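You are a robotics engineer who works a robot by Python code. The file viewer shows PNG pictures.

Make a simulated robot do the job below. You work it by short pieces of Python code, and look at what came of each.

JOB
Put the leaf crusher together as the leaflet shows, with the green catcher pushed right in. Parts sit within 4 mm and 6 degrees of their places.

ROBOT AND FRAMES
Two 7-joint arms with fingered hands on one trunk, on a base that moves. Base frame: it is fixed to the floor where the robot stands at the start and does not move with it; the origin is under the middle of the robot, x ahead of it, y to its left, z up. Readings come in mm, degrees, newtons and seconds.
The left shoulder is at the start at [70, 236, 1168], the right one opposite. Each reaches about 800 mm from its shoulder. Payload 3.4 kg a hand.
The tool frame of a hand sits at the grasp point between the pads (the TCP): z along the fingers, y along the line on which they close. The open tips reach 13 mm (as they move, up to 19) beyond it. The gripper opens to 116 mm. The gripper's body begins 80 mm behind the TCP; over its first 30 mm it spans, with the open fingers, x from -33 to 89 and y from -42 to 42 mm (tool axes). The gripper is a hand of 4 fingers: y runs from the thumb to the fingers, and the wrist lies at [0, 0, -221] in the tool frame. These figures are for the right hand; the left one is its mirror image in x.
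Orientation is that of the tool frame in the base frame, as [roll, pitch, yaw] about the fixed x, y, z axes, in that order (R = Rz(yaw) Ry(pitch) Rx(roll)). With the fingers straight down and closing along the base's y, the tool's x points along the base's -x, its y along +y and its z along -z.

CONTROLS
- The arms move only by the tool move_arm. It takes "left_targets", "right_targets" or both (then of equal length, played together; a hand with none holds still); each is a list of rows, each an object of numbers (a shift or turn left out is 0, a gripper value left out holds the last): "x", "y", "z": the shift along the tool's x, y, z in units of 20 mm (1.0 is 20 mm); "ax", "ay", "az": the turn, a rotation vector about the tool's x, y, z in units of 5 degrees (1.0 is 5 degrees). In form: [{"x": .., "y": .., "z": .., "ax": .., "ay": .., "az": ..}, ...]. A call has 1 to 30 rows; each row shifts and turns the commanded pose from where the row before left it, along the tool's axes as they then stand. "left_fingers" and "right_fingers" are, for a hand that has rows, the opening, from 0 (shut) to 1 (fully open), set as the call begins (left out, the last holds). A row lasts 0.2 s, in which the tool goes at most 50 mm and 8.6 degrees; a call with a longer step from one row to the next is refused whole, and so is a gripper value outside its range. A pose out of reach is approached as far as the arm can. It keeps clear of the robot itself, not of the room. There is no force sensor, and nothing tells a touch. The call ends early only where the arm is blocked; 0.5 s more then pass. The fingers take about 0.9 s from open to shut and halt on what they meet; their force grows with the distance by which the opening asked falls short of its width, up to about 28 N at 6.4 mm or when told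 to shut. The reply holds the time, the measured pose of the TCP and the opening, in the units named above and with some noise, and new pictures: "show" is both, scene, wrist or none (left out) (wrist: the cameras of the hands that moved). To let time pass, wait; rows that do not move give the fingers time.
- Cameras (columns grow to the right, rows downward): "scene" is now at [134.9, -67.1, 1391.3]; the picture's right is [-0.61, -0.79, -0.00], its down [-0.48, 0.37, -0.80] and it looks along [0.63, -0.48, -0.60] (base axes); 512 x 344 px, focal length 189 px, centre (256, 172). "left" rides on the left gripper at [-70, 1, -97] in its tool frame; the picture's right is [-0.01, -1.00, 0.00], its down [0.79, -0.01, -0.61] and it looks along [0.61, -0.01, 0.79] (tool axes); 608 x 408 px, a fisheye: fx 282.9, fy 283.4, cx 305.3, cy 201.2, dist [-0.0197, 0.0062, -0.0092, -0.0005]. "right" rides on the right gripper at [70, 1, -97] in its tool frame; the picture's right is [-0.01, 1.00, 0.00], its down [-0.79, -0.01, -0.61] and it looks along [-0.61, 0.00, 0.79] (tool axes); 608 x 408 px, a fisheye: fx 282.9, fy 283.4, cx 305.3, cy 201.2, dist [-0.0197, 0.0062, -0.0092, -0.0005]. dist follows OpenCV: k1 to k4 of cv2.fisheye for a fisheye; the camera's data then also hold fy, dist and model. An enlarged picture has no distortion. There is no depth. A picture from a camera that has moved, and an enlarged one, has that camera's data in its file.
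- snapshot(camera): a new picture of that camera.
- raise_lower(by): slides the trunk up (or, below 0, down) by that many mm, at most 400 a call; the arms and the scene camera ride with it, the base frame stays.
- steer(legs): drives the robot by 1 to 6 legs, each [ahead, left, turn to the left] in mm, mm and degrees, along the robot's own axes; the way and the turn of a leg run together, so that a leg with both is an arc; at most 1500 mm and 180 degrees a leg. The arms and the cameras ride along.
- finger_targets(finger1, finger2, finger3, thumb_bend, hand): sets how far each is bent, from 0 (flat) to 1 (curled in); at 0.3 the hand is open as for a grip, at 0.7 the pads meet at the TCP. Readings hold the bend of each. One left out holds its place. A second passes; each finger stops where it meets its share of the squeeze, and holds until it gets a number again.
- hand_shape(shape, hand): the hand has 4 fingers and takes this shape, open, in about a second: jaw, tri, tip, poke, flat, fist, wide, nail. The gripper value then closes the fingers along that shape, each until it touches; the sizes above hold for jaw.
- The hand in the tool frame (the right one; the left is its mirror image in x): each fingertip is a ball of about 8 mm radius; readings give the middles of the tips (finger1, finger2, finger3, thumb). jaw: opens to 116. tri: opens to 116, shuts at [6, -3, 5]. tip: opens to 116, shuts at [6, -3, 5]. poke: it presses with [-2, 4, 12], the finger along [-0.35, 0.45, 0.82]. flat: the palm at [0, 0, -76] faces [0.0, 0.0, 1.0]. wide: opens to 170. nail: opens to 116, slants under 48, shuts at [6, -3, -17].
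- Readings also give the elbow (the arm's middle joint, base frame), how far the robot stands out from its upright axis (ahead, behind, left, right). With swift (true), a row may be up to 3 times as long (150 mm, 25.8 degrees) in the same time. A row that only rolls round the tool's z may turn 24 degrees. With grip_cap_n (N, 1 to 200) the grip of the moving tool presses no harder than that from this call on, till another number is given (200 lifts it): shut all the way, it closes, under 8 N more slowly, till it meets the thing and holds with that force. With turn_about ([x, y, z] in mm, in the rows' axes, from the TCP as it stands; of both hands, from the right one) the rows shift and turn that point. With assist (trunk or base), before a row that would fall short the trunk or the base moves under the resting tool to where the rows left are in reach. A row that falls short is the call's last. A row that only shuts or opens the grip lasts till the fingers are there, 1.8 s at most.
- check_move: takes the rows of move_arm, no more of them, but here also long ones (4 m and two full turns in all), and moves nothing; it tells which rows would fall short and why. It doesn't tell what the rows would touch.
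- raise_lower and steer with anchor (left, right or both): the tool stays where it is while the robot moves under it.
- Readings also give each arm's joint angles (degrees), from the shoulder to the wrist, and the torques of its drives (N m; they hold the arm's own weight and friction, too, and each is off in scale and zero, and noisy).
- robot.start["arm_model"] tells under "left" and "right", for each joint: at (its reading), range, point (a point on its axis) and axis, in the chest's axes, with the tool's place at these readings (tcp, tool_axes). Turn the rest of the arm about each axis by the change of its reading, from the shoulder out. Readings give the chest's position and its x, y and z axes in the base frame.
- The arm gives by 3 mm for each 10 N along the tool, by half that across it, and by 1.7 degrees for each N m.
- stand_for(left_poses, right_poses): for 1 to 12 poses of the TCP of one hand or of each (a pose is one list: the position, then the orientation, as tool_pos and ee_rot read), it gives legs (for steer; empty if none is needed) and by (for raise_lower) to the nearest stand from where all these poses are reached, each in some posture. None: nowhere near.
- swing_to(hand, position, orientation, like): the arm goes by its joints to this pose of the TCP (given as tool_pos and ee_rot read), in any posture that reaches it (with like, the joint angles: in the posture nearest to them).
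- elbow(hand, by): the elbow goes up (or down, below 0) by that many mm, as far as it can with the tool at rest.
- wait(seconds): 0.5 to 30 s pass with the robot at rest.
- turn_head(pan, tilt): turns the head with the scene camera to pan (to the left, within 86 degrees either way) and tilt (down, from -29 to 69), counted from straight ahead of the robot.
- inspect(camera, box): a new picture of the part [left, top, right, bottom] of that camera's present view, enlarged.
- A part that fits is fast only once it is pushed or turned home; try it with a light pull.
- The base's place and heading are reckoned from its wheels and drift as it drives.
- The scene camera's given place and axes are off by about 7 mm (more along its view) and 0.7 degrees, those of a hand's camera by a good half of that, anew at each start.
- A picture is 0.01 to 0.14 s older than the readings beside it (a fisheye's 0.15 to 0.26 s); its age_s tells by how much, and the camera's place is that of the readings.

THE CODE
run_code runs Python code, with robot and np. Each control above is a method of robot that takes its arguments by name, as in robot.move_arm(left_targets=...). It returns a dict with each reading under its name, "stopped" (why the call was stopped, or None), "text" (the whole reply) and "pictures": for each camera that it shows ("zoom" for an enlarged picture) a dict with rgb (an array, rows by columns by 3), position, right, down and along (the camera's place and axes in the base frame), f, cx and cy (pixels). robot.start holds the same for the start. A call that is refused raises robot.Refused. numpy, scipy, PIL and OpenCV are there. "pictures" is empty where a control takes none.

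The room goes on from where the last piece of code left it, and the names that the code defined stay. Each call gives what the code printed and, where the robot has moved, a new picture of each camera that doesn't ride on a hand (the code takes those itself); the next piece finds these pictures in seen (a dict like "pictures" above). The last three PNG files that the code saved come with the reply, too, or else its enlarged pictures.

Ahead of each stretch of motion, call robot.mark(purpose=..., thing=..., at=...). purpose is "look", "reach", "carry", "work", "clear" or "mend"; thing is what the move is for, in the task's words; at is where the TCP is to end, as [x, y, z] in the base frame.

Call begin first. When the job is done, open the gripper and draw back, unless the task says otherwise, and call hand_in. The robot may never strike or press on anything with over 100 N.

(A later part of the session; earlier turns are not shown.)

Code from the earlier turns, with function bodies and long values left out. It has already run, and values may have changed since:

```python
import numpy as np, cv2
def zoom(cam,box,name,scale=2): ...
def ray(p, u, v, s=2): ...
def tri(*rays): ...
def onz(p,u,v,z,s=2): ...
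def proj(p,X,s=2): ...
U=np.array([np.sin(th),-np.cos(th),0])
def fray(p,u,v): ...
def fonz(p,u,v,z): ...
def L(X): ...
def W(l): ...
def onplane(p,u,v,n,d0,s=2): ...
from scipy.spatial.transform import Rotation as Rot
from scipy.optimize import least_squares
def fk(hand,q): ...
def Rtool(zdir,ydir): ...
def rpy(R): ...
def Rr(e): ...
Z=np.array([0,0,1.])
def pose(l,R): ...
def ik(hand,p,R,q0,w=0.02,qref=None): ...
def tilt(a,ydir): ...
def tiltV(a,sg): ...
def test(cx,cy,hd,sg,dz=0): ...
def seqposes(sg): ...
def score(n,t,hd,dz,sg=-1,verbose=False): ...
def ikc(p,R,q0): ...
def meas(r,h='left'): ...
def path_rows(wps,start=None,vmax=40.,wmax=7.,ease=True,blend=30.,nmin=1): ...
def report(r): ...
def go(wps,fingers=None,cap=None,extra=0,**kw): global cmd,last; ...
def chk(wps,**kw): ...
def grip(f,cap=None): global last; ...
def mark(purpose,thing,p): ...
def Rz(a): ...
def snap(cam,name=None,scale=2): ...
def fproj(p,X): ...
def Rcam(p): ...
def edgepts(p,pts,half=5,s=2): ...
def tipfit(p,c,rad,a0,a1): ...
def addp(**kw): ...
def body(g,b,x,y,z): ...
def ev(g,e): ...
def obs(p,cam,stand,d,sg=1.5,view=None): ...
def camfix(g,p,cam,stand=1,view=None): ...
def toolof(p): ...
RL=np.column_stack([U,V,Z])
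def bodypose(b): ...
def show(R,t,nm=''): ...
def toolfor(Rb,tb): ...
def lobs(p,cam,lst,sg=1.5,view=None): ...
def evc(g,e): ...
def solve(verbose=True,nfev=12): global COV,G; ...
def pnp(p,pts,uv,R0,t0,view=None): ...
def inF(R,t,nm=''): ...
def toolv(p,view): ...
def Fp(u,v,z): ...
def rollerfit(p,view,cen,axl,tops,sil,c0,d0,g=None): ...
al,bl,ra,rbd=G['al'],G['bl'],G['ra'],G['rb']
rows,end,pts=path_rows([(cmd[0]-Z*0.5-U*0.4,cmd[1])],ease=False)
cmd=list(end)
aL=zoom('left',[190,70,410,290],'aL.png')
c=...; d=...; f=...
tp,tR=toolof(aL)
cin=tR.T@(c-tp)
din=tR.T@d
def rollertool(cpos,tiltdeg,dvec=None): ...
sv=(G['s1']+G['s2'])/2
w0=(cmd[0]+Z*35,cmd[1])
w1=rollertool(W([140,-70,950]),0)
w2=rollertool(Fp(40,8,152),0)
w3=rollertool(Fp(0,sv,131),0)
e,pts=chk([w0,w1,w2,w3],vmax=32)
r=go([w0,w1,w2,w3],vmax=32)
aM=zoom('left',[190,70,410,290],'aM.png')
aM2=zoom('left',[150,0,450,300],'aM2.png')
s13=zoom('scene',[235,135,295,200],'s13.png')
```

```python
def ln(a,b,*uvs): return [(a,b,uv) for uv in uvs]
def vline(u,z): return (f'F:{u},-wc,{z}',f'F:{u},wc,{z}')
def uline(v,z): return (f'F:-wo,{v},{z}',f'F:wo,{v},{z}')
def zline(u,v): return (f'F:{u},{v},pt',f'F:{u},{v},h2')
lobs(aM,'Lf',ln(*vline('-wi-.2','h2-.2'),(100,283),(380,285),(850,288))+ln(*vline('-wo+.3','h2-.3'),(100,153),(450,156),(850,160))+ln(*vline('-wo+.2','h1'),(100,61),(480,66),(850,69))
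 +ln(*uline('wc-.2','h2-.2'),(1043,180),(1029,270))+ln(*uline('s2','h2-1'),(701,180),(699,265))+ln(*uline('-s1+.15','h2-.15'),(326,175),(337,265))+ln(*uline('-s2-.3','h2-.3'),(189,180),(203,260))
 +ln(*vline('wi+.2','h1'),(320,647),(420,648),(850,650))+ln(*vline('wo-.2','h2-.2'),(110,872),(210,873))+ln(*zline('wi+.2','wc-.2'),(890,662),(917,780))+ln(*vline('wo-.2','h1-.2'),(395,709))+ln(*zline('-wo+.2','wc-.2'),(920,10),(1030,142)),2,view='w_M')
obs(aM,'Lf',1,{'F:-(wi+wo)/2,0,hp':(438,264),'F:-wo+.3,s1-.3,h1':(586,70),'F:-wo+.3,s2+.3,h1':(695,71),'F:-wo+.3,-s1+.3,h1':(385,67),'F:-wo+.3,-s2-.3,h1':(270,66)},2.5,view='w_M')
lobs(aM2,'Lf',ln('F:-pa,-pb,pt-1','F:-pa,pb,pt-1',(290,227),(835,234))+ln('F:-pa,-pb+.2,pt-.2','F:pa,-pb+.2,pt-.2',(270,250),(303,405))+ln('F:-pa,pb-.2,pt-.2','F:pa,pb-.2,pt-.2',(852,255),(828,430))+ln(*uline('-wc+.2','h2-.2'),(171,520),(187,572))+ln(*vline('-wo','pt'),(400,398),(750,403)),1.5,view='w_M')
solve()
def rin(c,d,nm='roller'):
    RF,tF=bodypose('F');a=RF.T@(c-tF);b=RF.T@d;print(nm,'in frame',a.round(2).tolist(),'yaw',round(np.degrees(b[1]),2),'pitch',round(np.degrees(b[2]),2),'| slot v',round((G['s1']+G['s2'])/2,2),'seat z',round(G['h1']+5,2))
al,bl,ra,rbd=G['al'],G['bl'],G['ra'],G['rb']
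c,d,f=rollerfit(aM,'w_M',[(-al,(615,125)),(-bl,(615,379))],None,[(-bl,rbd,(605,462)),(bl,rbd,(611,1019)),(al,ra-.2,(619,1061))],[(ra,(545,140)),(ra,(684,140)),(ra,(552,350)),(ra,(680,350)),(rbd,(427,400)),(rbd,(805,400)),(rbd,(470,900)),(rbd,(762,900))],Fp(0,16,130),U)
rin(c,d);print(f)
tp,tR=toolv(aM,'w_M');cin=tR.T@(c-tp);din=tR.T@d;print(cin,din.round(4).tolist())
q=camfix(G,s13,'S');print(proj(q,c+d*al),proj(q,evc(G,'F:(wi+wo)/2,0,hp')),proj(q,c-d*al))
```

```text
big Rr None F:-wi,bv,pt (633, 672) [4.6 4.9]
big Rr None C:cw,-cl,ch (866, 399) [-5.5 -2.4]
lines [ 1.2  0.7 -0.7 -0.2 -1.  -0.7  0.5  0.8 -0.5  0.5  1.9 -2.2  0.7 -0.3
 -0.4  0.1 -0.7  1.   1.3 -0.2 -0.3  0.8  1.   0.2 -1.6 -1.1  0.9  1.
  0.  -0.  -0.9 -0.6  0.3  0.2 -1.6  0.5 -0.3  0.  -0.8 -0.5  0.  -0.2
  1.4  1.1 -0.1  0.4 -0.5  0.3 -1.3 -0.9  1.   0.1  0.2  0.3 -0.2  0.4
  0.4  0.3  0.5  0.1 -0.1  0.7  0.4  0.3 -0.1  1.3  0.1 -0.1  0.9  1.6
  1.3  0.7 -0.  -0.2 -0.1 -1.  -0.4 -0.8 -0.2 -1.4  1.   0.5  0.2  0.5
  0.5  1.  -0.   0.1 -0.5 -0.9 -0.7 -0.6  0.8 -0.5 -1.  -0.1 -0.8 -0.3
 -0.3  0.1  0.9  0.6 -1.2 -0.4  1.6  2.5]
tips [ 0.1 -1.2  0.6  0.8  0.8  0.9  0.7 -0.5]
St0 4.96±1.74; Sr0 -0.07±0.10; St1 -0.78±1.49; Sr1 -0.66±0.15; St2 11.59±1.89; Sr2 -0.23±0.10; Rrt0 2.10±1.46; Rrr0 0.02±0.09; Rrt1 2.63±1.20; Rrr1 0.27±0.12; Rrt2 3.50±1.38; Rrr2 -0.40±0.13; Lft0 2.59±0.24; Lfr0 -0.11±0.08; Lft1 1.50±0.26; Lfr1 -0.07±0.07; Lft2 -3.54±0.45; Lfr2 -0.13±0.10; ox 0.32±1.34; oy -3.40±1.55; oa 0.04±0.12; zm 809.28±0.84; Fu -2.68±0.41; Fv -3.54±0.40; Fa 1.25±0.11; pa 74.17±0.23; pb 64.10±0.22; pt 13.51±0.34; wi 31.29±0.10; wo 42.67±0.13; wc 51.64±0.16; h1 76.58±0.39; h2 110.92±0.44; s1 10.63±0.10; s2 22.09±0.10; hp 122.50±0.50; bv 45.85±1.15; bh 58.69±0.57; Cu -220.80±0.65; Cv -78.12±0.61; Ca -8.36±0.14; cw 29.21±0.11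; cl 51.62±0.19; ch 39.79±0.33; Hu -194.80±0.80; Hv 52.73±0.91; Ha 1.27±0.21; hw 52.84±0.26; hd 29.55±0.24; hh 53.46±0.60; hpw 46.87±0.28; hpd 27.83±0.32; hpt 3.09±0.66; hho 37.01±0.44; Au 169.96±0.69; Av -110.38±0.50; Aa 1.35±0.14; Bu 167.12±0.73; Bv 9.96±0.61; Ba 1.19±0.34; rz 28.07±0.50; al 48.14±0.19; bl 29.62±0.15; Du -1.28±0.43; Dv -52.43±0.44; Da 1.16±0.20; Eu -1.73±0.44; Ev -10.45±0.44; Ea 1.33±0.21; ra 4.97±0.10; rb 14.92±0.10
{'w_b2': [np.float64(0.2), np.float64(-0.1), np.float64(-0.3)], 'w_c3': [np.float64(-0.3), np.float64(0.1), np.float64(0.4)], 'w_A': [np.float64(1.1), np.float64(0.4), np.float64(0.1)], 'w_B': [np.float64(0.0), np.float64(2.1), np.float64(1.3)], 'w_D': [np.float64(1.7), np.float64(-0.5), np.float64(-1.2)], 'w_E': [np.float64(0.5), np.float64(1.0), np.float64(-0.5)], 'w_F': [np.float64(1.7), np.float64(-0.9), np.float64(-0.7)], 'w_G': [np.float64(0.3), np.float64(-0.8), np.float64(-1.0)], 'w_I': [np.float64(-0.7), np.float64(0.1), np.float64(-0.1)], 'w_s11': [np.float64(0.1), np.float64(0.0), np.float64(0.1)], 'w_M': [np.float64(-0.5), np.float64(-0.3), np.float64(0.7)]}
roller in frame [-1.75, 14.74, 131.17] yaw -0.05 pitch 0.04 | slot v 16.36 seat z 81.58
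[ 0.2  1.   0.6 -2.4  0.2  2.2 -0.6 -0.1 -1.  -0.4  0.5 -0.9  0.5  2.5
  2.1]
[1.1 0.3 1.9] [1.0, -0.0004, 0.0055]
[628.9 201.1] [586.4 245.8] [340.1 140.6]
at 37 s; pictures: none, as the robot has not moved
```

```python
cmd=[tp,tR];sv=(G['s1']+G['s2'])/2
r=go([rollertool(Fp(0,sv,128.5),0),rollertool(Fp(0,sv,119),0)],vmax=5,ease=False)
aN=zoom('left',[190,70,410,290],'aN.png')
s14=zoom('scene',[245,143,285,180],'s14.png')
print(L(toolof(aN)[0]))
```

```text
t 39.2 stopped None | local [ -4.2  11.1 930.5] cmd [ -4.1  13.1 930.1] | rot err [-0.  -0.2 -0. ]
open 25.3 tips [[-18.9, 20.0, 3.4], [18.5, 20.6, 4.1], [19.3, -18.8, 4.0], [-17.5, -19.2, 3.9]] bend [0.62, 0.62, 0.62, 0.61]
q [82.9, 43.9, -80.7, 75.5, -96.5, 92.4, 43.7] tau [13.84, 1.51, 6.58, 0.53, -0.04, 0.09, 0.04] elbow [-182.4 -240.  1144. ] chest [178.7, -238.0, 1168.4]
[ -4.7  12.9 931.4]
at 39 s; pictures: scene, aN.png, s14.png
```

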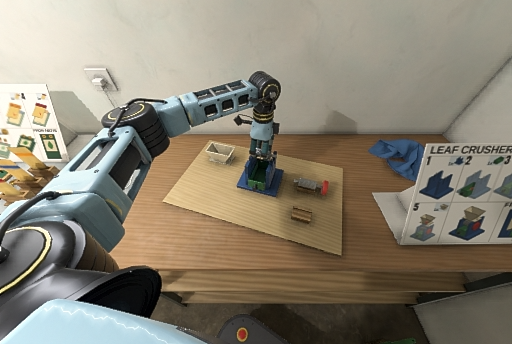

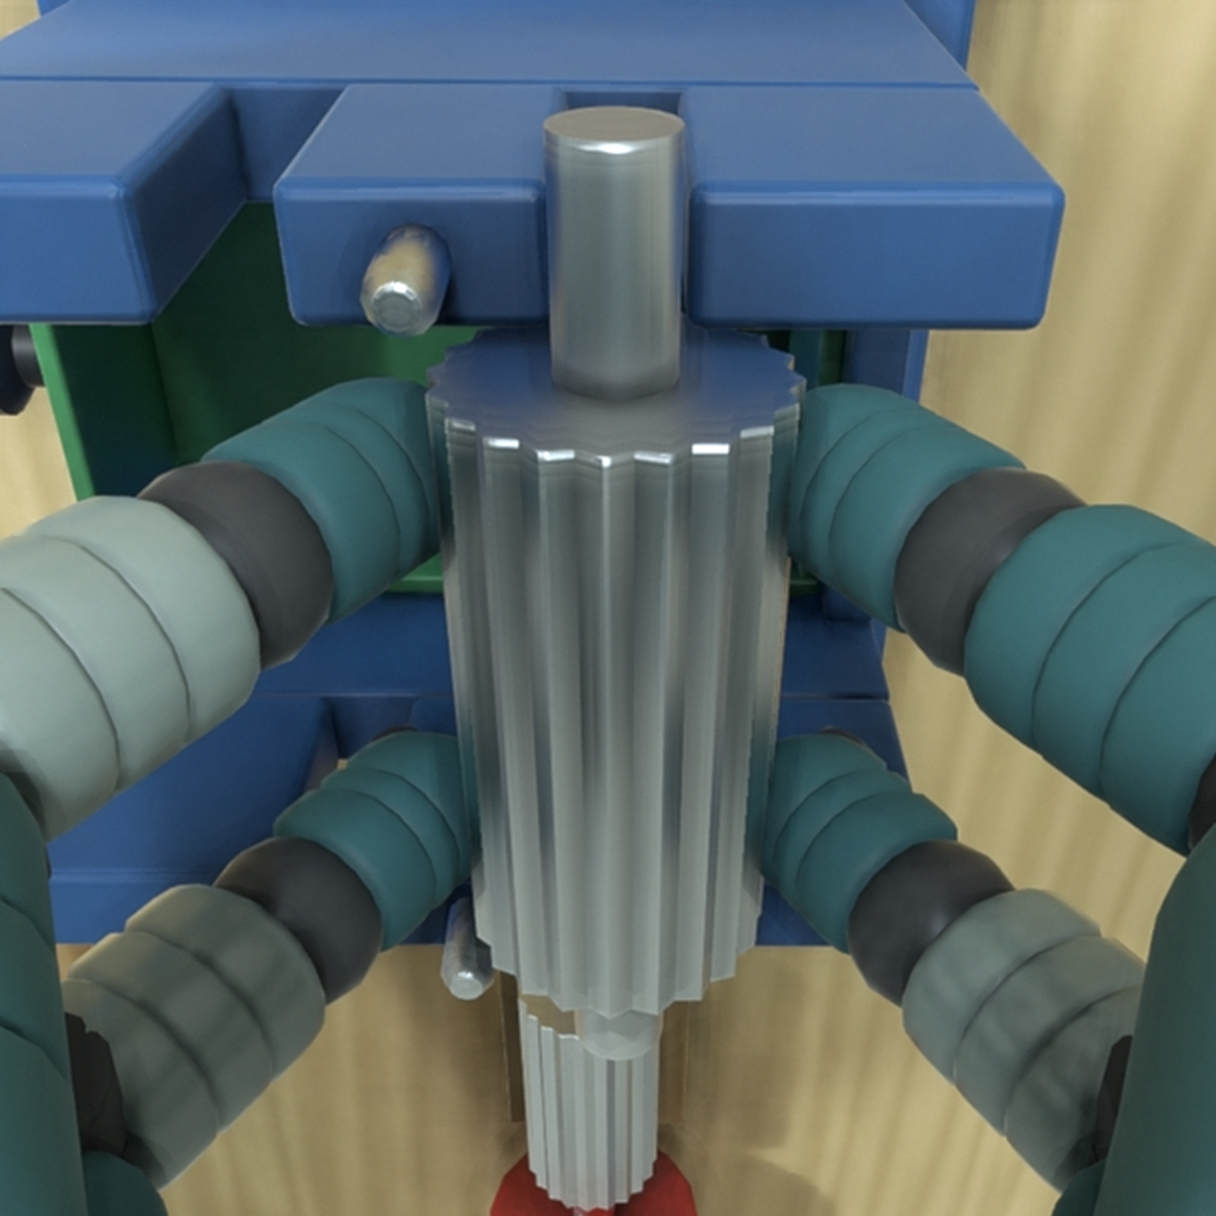

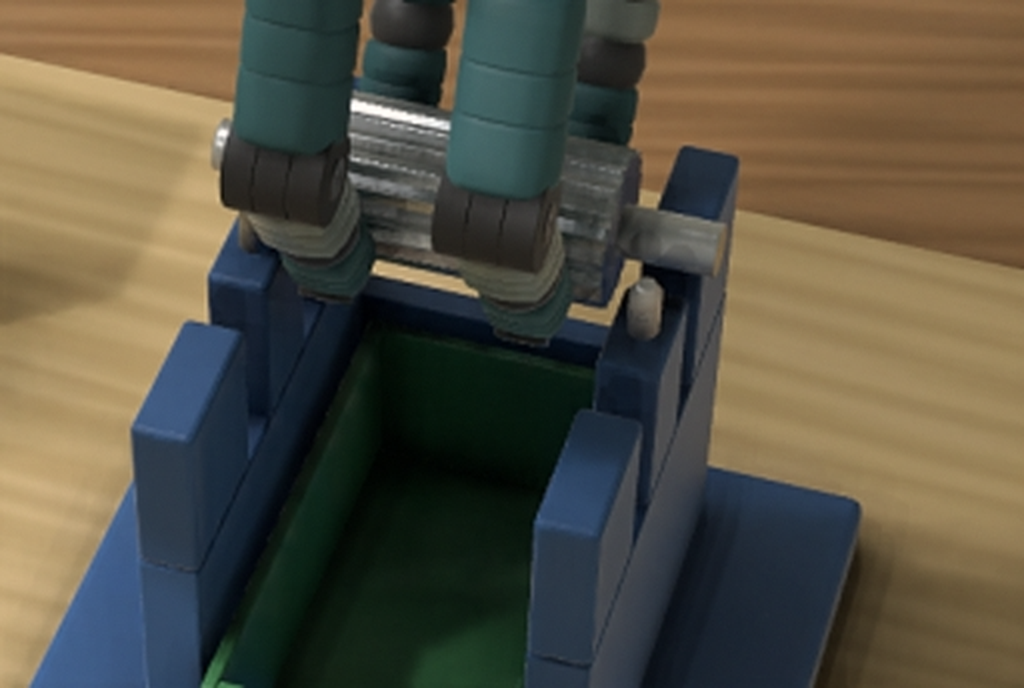

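```python
def viewfit(view,items):
    """items: [(pic, pts dict, lines list)] -> solves only this view's pose"""
    keys=[f'{view}{i}' for i in range(3)]+[f'{view}r{i}' for i in range(3)]
    def res(x):
        g=dict(G);g.update(zip(keys,x));out=[]
        for p,pts,lines in items:
            q=camfix(g,p,'Lf',1,view)
            for e,uv in pts.items(): out+=list((proj(q,evc(g,e))-uv)/2)
            for ea,eb,(u,v) in lines:
                a=proj(q,evc(g,ea));b=proj(q,evc(g,eb));d=b-a;out.append((d[0]*(v-a[1])-d[1]*(u-a[0]))/np.hypot(*d)/2)
        return np.r_[out,x[:3]/1.5,x[3:]/.2]
    s=least_squares(res,np.zeros(6),loss='soft_l1',f_scale=2.);G.update(zip(keys,s.x));print('view',s.x.round(2).tolist(),'res',s.fun.round(1))
ptsN={'F:-(wi+wo)/2,0,hp':(394,303),'F:(wi+wo)/2,0,hp':(467,987),'F:-wo+.3,s1-.3,h1':(566,89),'F:-wo+.3,s2+.3,h1':(683,90),'F:-wo+.3,-s1+.3,h1':(350,84),'F:-wo+.3,-s2-.3,h1':(228,84)}
lnN=ln(*vline('-wi-.2','h2-.2'),(100,323),(340,326),(950,329))+ln(*vline('-wo+.3','h2-.3'),(60,186),(400,191),(850,194))+ln(*vline('-wo+.2','h1'),(100,79),(480,83),(850,87))+ln(*uline('wc-.2','h2-.2'),(1063,215),(1045,310))+ln(*uline('-s1+.15','h2-.15'),(275,210),(290,305))+ln(*vline('wi+.2','h1'),(290,696),(420,697),(850,699))+ln(*vline('wo-.2','h2-.2'),(75,944),(420,946),(800,946))+ln(*zline('wi+.2','wc-.2'),(891,708),(906,765))+ln(*zline('-wo+.2','wc-.2'),(912,10),(1050,176))
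viewfit('w_N',[(aN,ptsN,lnN)])
tp,tR=toolv(aN,'w_N');rin(tp+tR@cin,tR@din);print(L(tp),L(cmd[0]))
```

```text
view [0.4, 0.41, -1.75, -0.08, 0.13, 0.03] res [ 0.   4.2 -0.8  1.7 -2.4 -0.7  0.6 -0.7  0.   0.8 -0.6  0.2  0.4  0.9
 -0.   0.4  1.4  0.9 -1.6 -1.4 -1.  -0.3 -0.5  1.2  0.9  0.5  0.5  0.1
  0.4  0.5 -0.6  0.2 -0.3  0.2  0.9  0.3  0.3 -1.2 -0.4  0.7  0.2]
roller in frame [-0.87, 16.19, 118.71] yaw -0.08 pitch 0.01 | slot v 16.36 seat z 81.58
[ -5.   12.9 929.8] [ -4.1  13.1 930.1]
at 39 s; pictures: none, as the robot has not moved
```

```python
cmd=[tp,tR]
seat=G['h1']+5
r=go([rollertool(Fp(0.2,sv,116),0),rollertool(Fp(0.2,sv,seat),0)],vmax=5.5)
aO=zoom('left',[190,70,410,290],'aO.png')
s15=zoom('scene',[245,143,285,180],'s15.png')
print(L(toolof(aO)[0]))
```

```text
t 41.3 stopped None | local [ -1.3  13.4 895.3] cmd [ -3.9  13.1 892.7] | rot err [ 0.  -0.1  0.3]
open 24.6 tips [[-19.1, 19.7, 3.4], [18.5, 20.6, 4.1], [19.3, -18.8, 4.0], [-17.5, -19.2, 3.9]] bend [0.62, 0.62, 0.62, 0.62]
q [79.6, 43.1, -81.8, 74.4, -98.0, 88.5, 43.8] tau [12.67, 0.62, 5.88, 0.76, 0.43, 0.25, 0.1] elbow [-181.  -243.3 1133.4] chest [179.1, -238.1, 1168.4]
[ -2.6  13.6 896.9]
at 41 s; pictures: scene, aO.png, s15.png
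```

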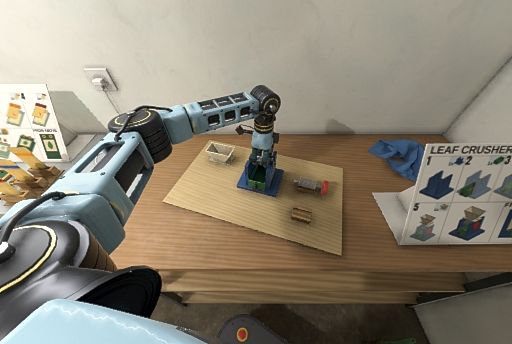

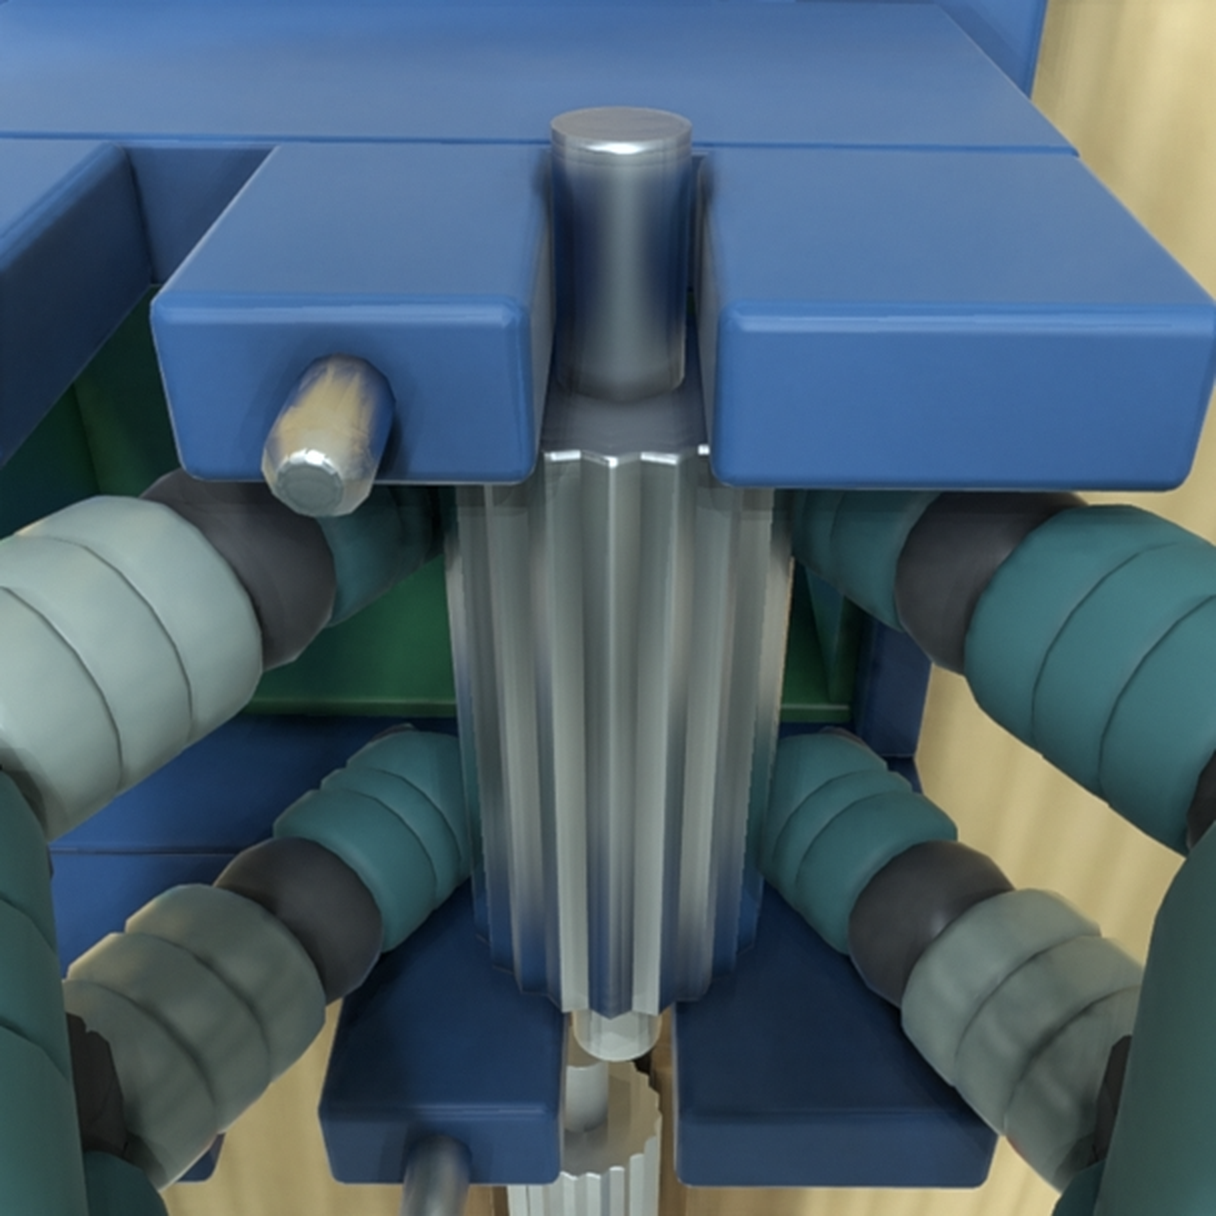

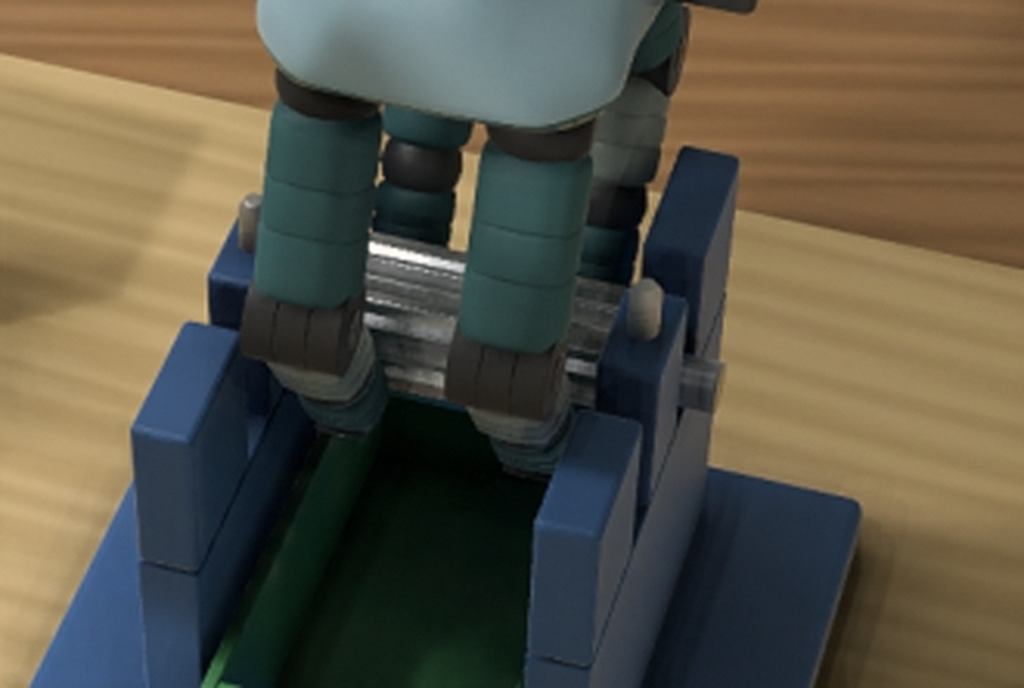

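```python
ptsO={'F:-(wi+wo)/2,0,hp':(308,482),'F:-wo+.3,-s1+.3,h1':(279,143),'F:-wo+.3,-s2-.3,h1':(120,143),'F:-wo+.3,wc-.3,h1':(1077,152)}
lnO=ln(*vline('-wi-.2','h2-.2'),(220,481),(480,485),(900,490),(1150,492))+ln(*vline('-wo+.3','h2-.3'),(200,307),(480,312),(900,319),(1150,323))+ln(*vline('-wo+.2','h1'),(60,136),(480,143),(850,149))+ln(*uline('wc-.2','h2-.2'),(1213,400),(1194,465))+ln(*uline('-s1+.15','h2-.15'),(152,335),(178,455))+ln(*uline('s2+.02','h2-1'),(718,345),(711,460))+ln(*uline('s1','h2-1'),(533,345),(536,460))+ln(*vline('wi+.2','h1'),(70,851),(220,853))+ln(*vline('wo-.2','h2-.2'),(370,1183),(530,1185),(900,1187))+ln(*zline('-wo+.2','wc-.2'),(950,14),(1200,287))+ln(*uline('s2+.02','h2-1'),(676,1120),(677,1170))+ln(*uline('s1','h2-1'),(563,1120),(563,1170))+ln(*uline('-s1+.15','h2-.15'),(320,1120),(331,1170))+ln(*uline('wc-.2','h2-.2'),(991,1170))
viewfit('w_O',[(aO,ptsO,lnO)])
c,d,f=rollerfit(aO,'w_O',[(-al,(621,126)),(-bl,(621,379))],None,[(-bl,rbd,(612,462)),(bl,rbd,(611,1019)),(al,ra-.2,(617,1061))],[(ra,(551,140)),(ra,(691,140)),(ra,(686,350)),(rbd,(445,520)),(rbd,(795,560)),(rbd,(472,900)),(rbd,(762,900))],Fp(0,16,83),U)
rin(c,d);print(f)
tp,tR=toolv(aO,'w_O');print(L(tp),tR.T@(c-tp))
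s16=zoom('scene',[262,155,282,175],'s16.png')
q=camfix(G,s16,'S');print(proj(q,c+d*al),proj(q,Fp(al,sv,seat)),proj(q,evc(G,'F:wo,s2,h1')),proj(q,evc(G,'F:wo,s1,h1')),proj(q,evc(G,'F:(wi+wo)/2,0,hp')))
```

```text
view [-1.15, 0.6, -1.22, -0.23, 0.03, 0.02] res [-0.5  5.3 -0.7  0.6 -0.2 -0.6  1.6  2.1  0.1  0.5  0.4 -0.1  0.1  0.7
  1.3  1.6 -1.8 -1.4 -1.2 -0.2 -0.2  1.2  1.   1.1  1.6 -4.6 -3.8  0.2
  0.5 -0.1  0.3 -0.   0.2  1.9  1.9  0.1 -4.1 -3.1  0.7  0.5 -1.2 -0.8
  0.4 -0.8 -1.2  0.1  0.1]
roller in frame [2.29, 16.11, 84.54] yaw 0.01 pitch 0.31 | slot v 16.36 seat z 81.58
[ 1.2  1.2 -0.2 -2.  -0.1  1.7 -0.7  0.8 -0.8  1.1 -2.7  1.   2.4  0.6]
[ -2.   12.6 895.9] [ 1.2 -0.   2.1]
[648.  306.1] [626.1 320.8] [587.6 306.9] [562.1 377.2] [511.6 127.2]
at 41 s; pictures: s16.png
```

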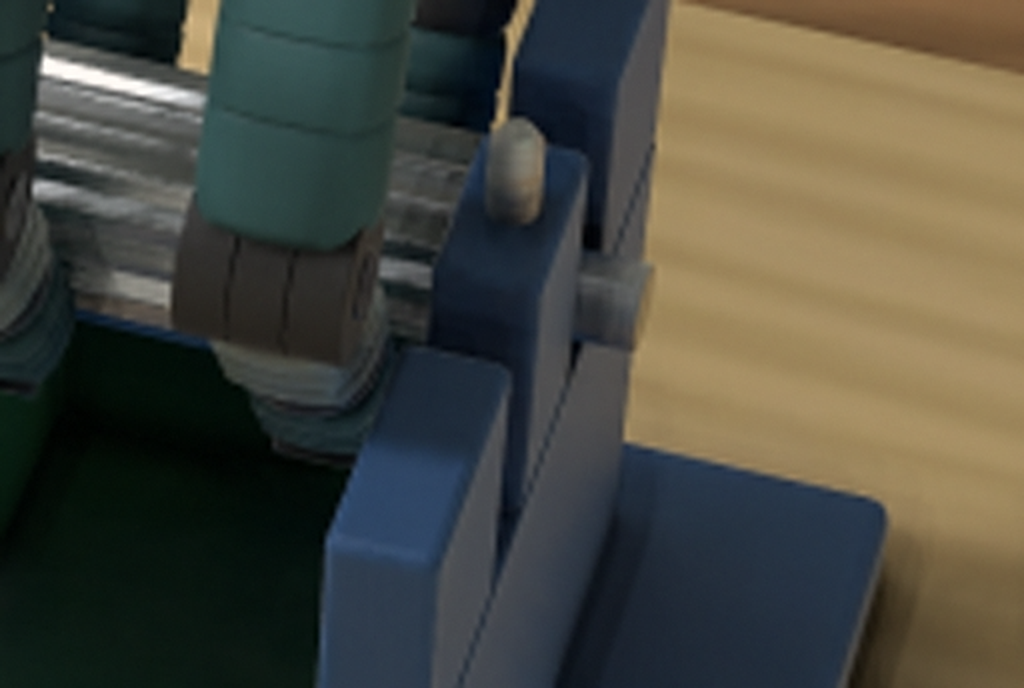

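```python
RF,tF=bodypose('F')
r=go([(cmd[0]-Z*2.6-RF[:,0]*1.2+RF[:,1]*0.3,cmd[1])],vmax=1.5,ease=False,extra=1)
aP=zoom('left',[190,70,410,290],'aP.png')
s17=zoom('scene',[262,155,282,175],'s17.png')
print(L(toolof(aP)[0]))
```

```text
t 42.1 stopped None | local [ -2.   12.3 892.7] cmd [ -5.1  13.3 890.1] | rot err [ 0.  -0.1  0.3]
open 24.6 tips [[-19.1, 19.7, 3.4], [18.5, 20.6, 4.1], [19.3, -18.8, 4.0], [-17.7, -20.2, 4.0]] bend [0.62, 0.62, 0.62, 0.62]
q [79.3, 43.2, -81.9, 74.3, -98.1, 88.2, 43.7] tau [12.52, 1.88, 5.63, 0.99, 0.31, 0.47, 0.12] elbow [-181.9 -242.9 1128.9] chest [179.0, -238.3, 1168.4]
[ -2.9  12.6 893. ]
at 42 s; pictures: scene, aP.png, s17.png
```

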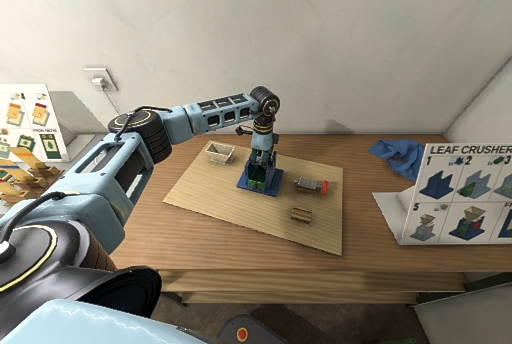

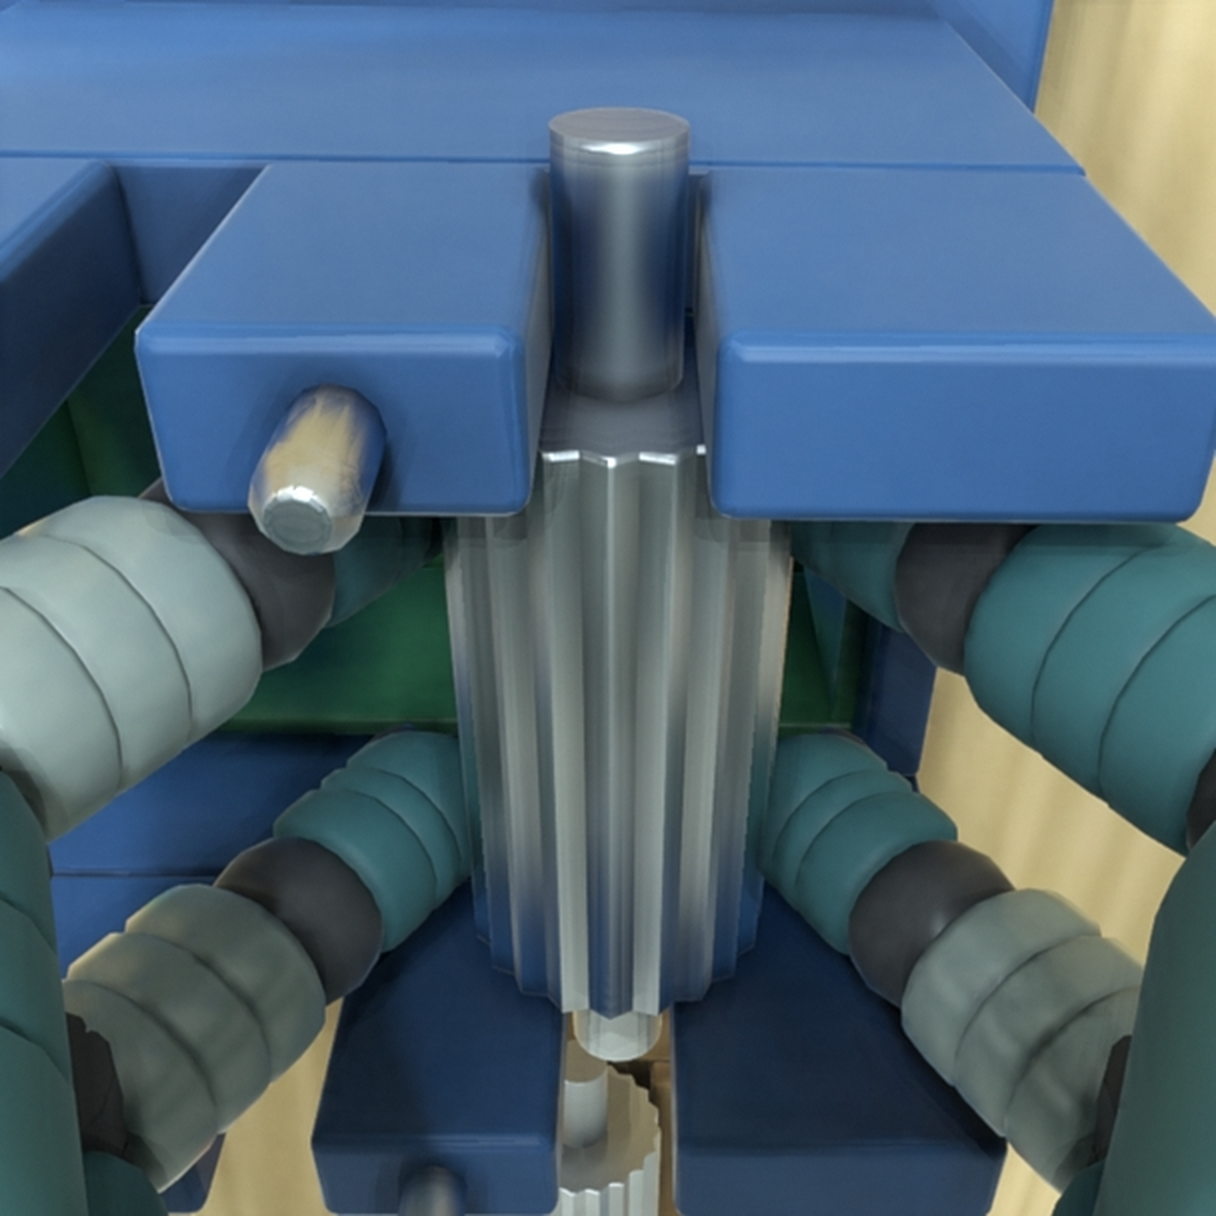

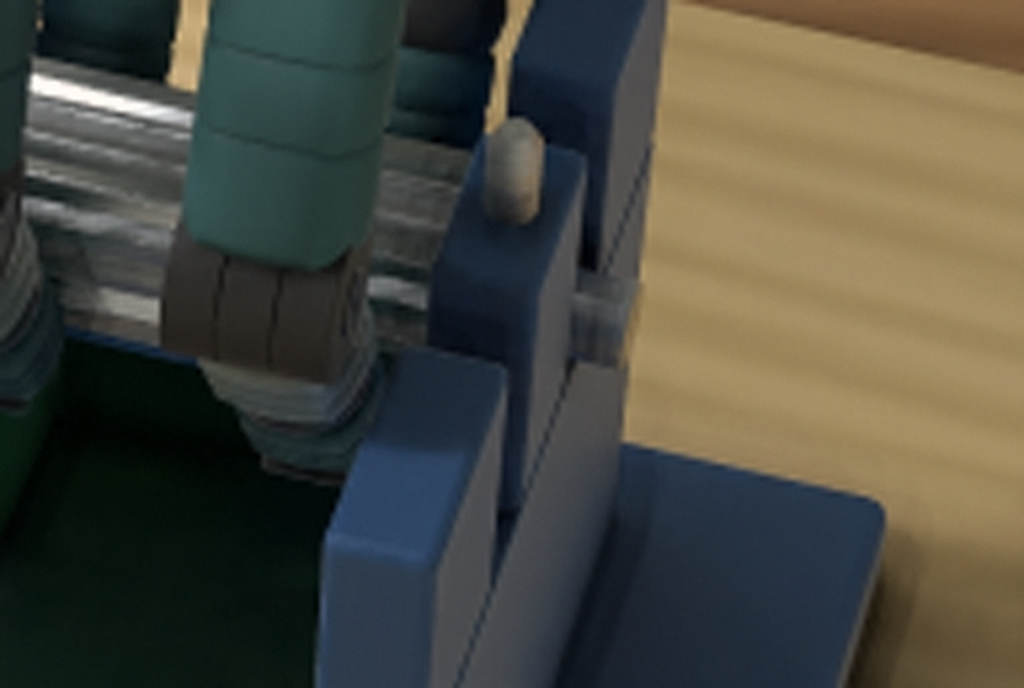

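```python
p0=cmd[0].copy();R0=cmd[1]
mark("clear","plain roller",p0+Z*62)
r=grip(0.38)
tp,tR=toolof(robot.snapshot(camera='left')['pictures']['left']);print('after release',L(tp))
RB=Rz(G['Ba'])@tiltV(0,-1)
gB=evc(G,'B:0,0,rz+4.3');preB=gB+Z*55
mark("reach","roller with the red wheel",gB)
r=go([(p0+Z*40+U*0.8,R0),(p0+Z*66+U*14,R0),(W([85,11,950]),RB),(preB,RB)],vmax=28,fingers=0.44)
bQ=zoom('left',[190,0,410,220],'bQ.png')
fQ=zoom('left',[220,0,380,10],'fQ.png')
s18=zoom('scene',[235,135,340,205],'s18.png')
print(L(toolof(bQ)[0]))
```

```text
t 43.1 stopped None | local [ -2.8  13.3 892.7] cmd [ -5.1  13.3 890.1] | rot err [ 0.1 -0.1  0.5]
open 44.7 tips [[-19.3, 29.7, 5.4], [18.8, 29.7, 3.5], [19.1, -31.3, 5.1], [-17.9, -31.1, 5.5]] bend [0.55, 0.55, 0.54, 0.54]
q [79.3, 43.2, -81.9, 74.3, -98.1, 88.1, 43.8] tau [13.13, 1.03, 5.98, 0.21, -0.07, 0.06, 0.0] elbow [-181.9 -242.9 1128.9] chest [178.5, -237.8, 1168.4]
after release [ -3.3  11.7 893. ]
t 45.9 stopped None | local [169.8   9.9 897.7] cmd [167.1  10.  896.7] | rot err [-0.1  0.2  0.5]
open 51.1 tips [[-18.7, 33.8, 5.3], [19.2, 32.9, 4.1], [19.3, -32.8, 4.5], [-17.5, -33.1, 5.0]] bend [0.52, 0.53, 0.53, 0.53]
q [81.9, 13.6, -82.9, 53.4, -99.8, 89.0, 52.5] tau [14.81, -0.06, 4.82, 0.19, -0.12, -0.01, 0.03] elbow [ -47.5 -212.8 1132.8] chest [178.0, -239.2, 1168.0]
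[171.2   9.3 898.3]
at 46 s; pictures: scene, bQ.png, fQ.png, s18.png
```

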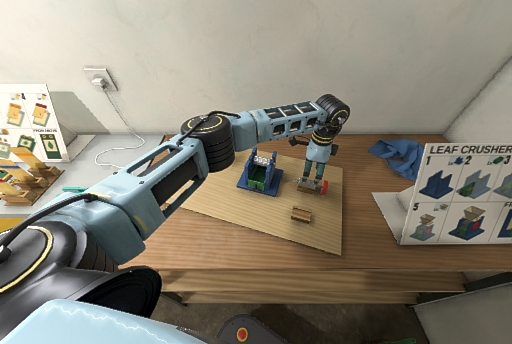

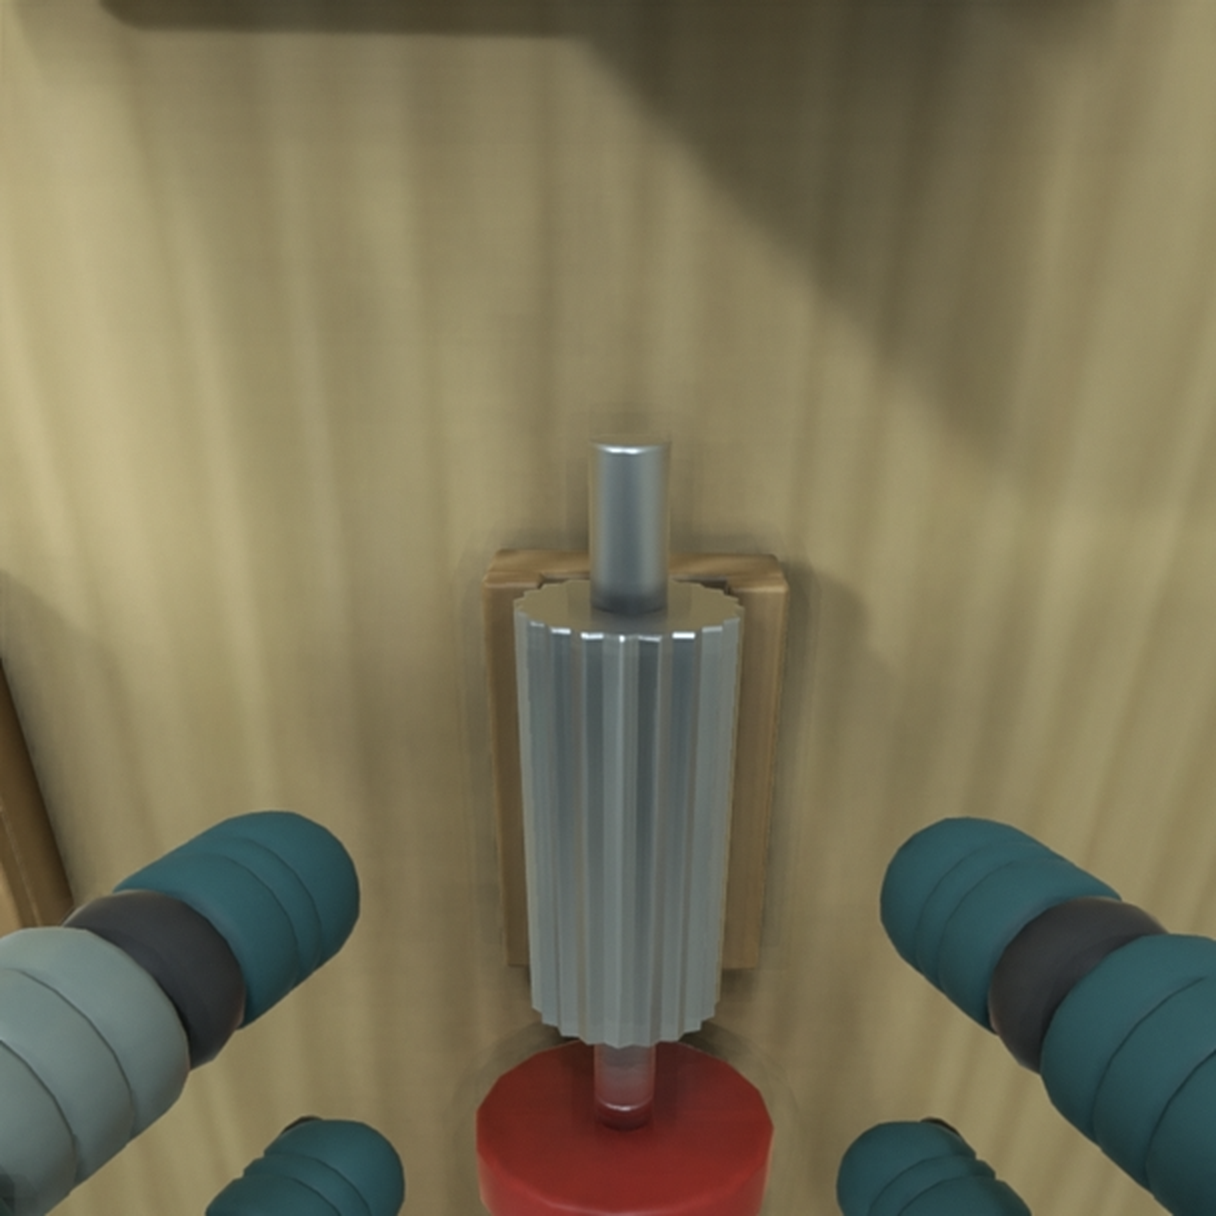

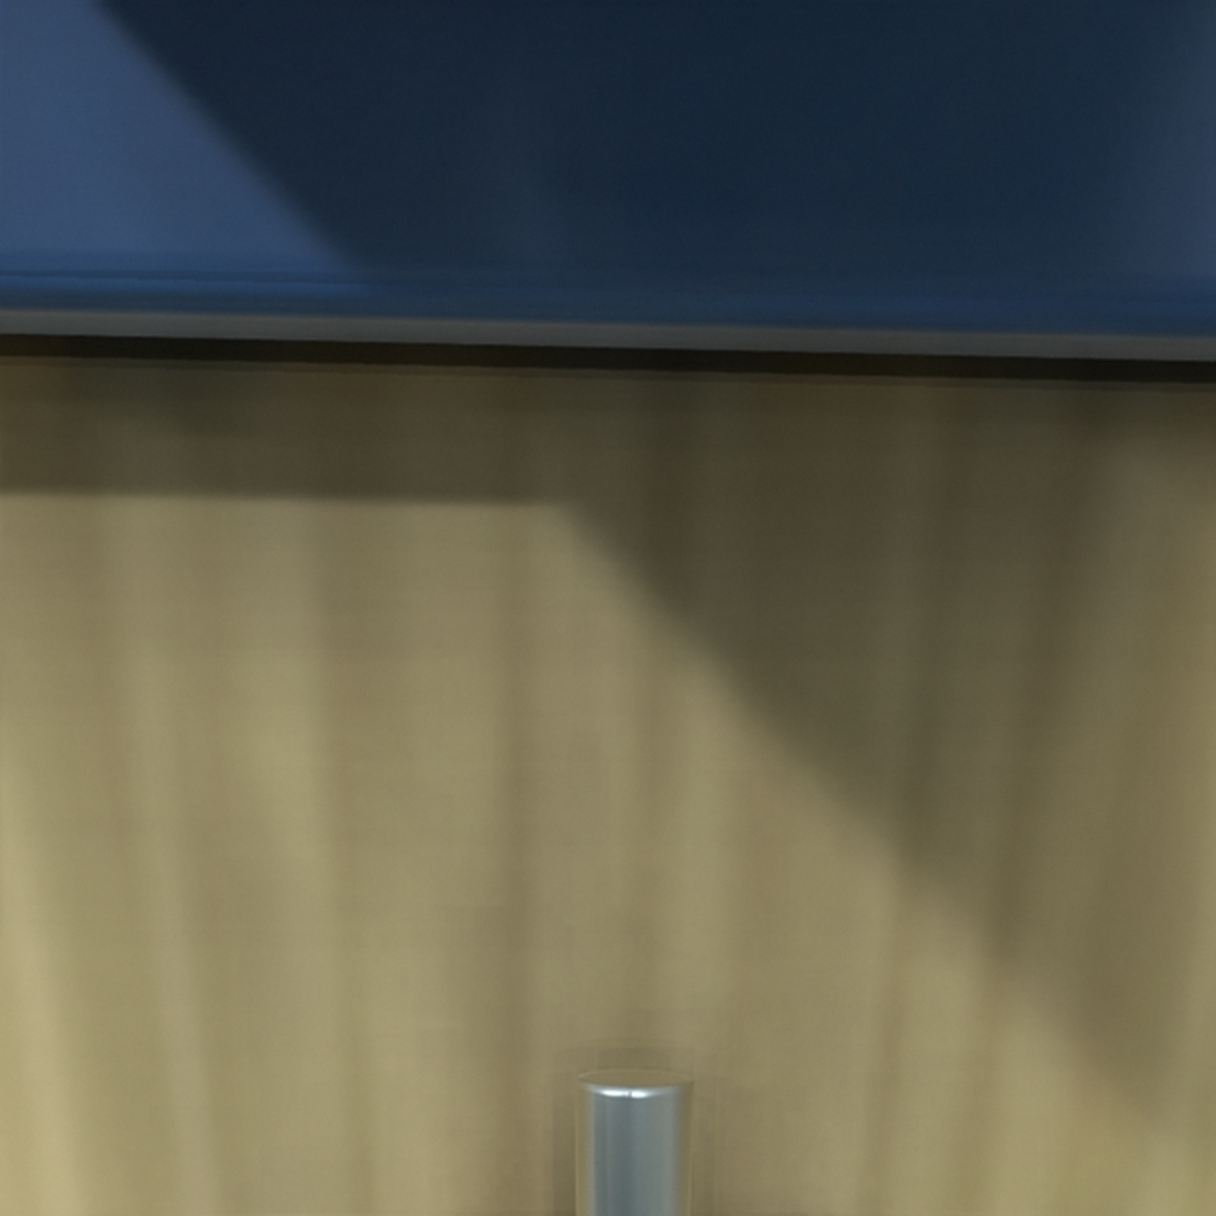

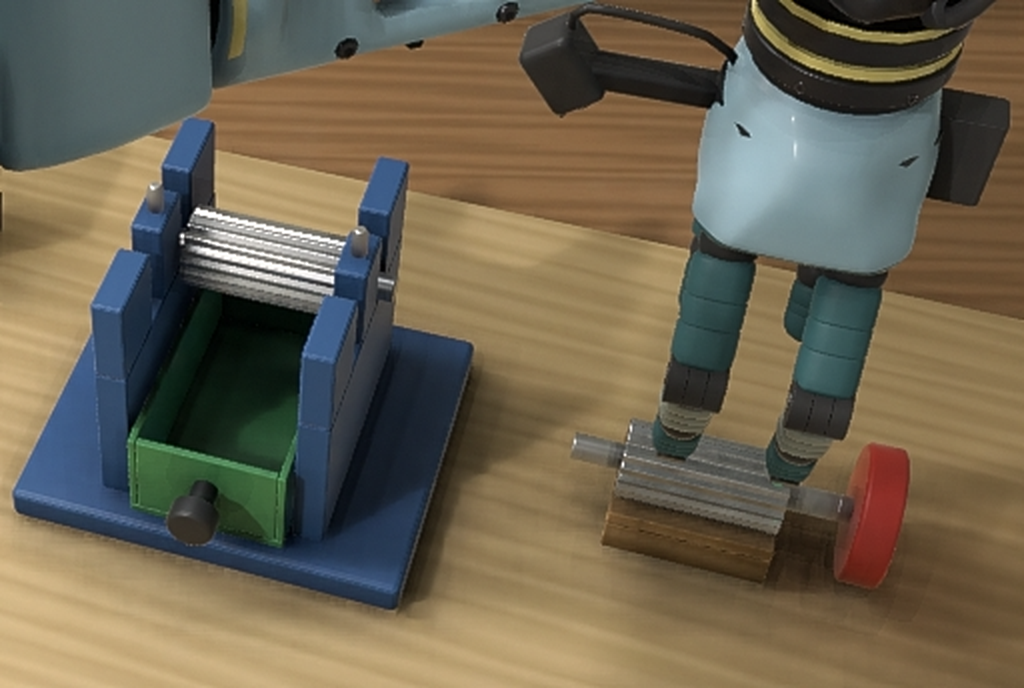

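```python
c,d,f=rollerfit(bQ,None,[(-al,(631,444)),(-bl,(629,607))],None,[(-bl,rbd,(622,636)),(bl,rbd,(617,1048))],[(ra,(590,460)),(ra,(671,460)),(ra,(591,590)),(ra,(668,590)),(ra,(595,1085)),(ra,(655,1085)),(rbd,(514,625)),(rbd,(744,630)),(rbd,(531,995)),(rbd,(721,995))],evc(G,'B:0,0,rz'),U)
tp,tR=toolof(bQ);print(f,L(c),np.degrees(RL.T@d),'tool',L(tp))
q=camfix(G,bQ,'Lf');print('wheel inner face',L(onz(q,623,1119,c[2]))-L(c))
yawB=np.degrees((RL.T@d)[1])
cB_=c.copy()
```

```text
[-0.2 -0.5  0.3 -0.8  0.4  1.4 -0.1 -0.3  0.1  0.1  0.8  0.6  1.2  1.4
  1.5  1.8] [169.9   9.1 835.6] [57.3  1.3  0.9] tool [171.2   9.3 898.3]
wheel inner face [54.3  0.9  0. ]
at 46 s; pictures: none, as the robot has not moved
```

```python
cmd=[tp,tR]
RB=Rz(yawB)@tiltV(0,-1)
gB=W([170.0,9.1,841.0])
mark("reach","roller with the red wheel",gB)
r=go([(gB,RB)],vmax=20)
bR=zoom('left',[190,70,410,290],'bR.png')
print(L(toolof(bR)[0]))
```

```text
t 47.3 stopped None | local [169.2  10.  840.1] cmd [170.    9.1 841. ] | rot err [ 0.3  0.  -0.2]
open 51.1 tips [[-18.7, 33.8, 5.3], [19.2, 32.9, 4.1], [19.3, -32.8, 4.5], [-17.5, -33.1, 5.0]] bend [0.52, 0.53, 0.53, 0.53]
q [77.0, 11.3, -85.0, 48.1, -101.6, 83.4, 49.6] tau [14.72, 0.72, 4.22, 0.81, -0.09, -0.03, 0.03] elbow [ -32.1 -219.4 1108.3] chest [178.0, -239.2, 1168.0]
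[169.4  10.7 840.3]
at 47 s; pictures: scene, bR.png
```

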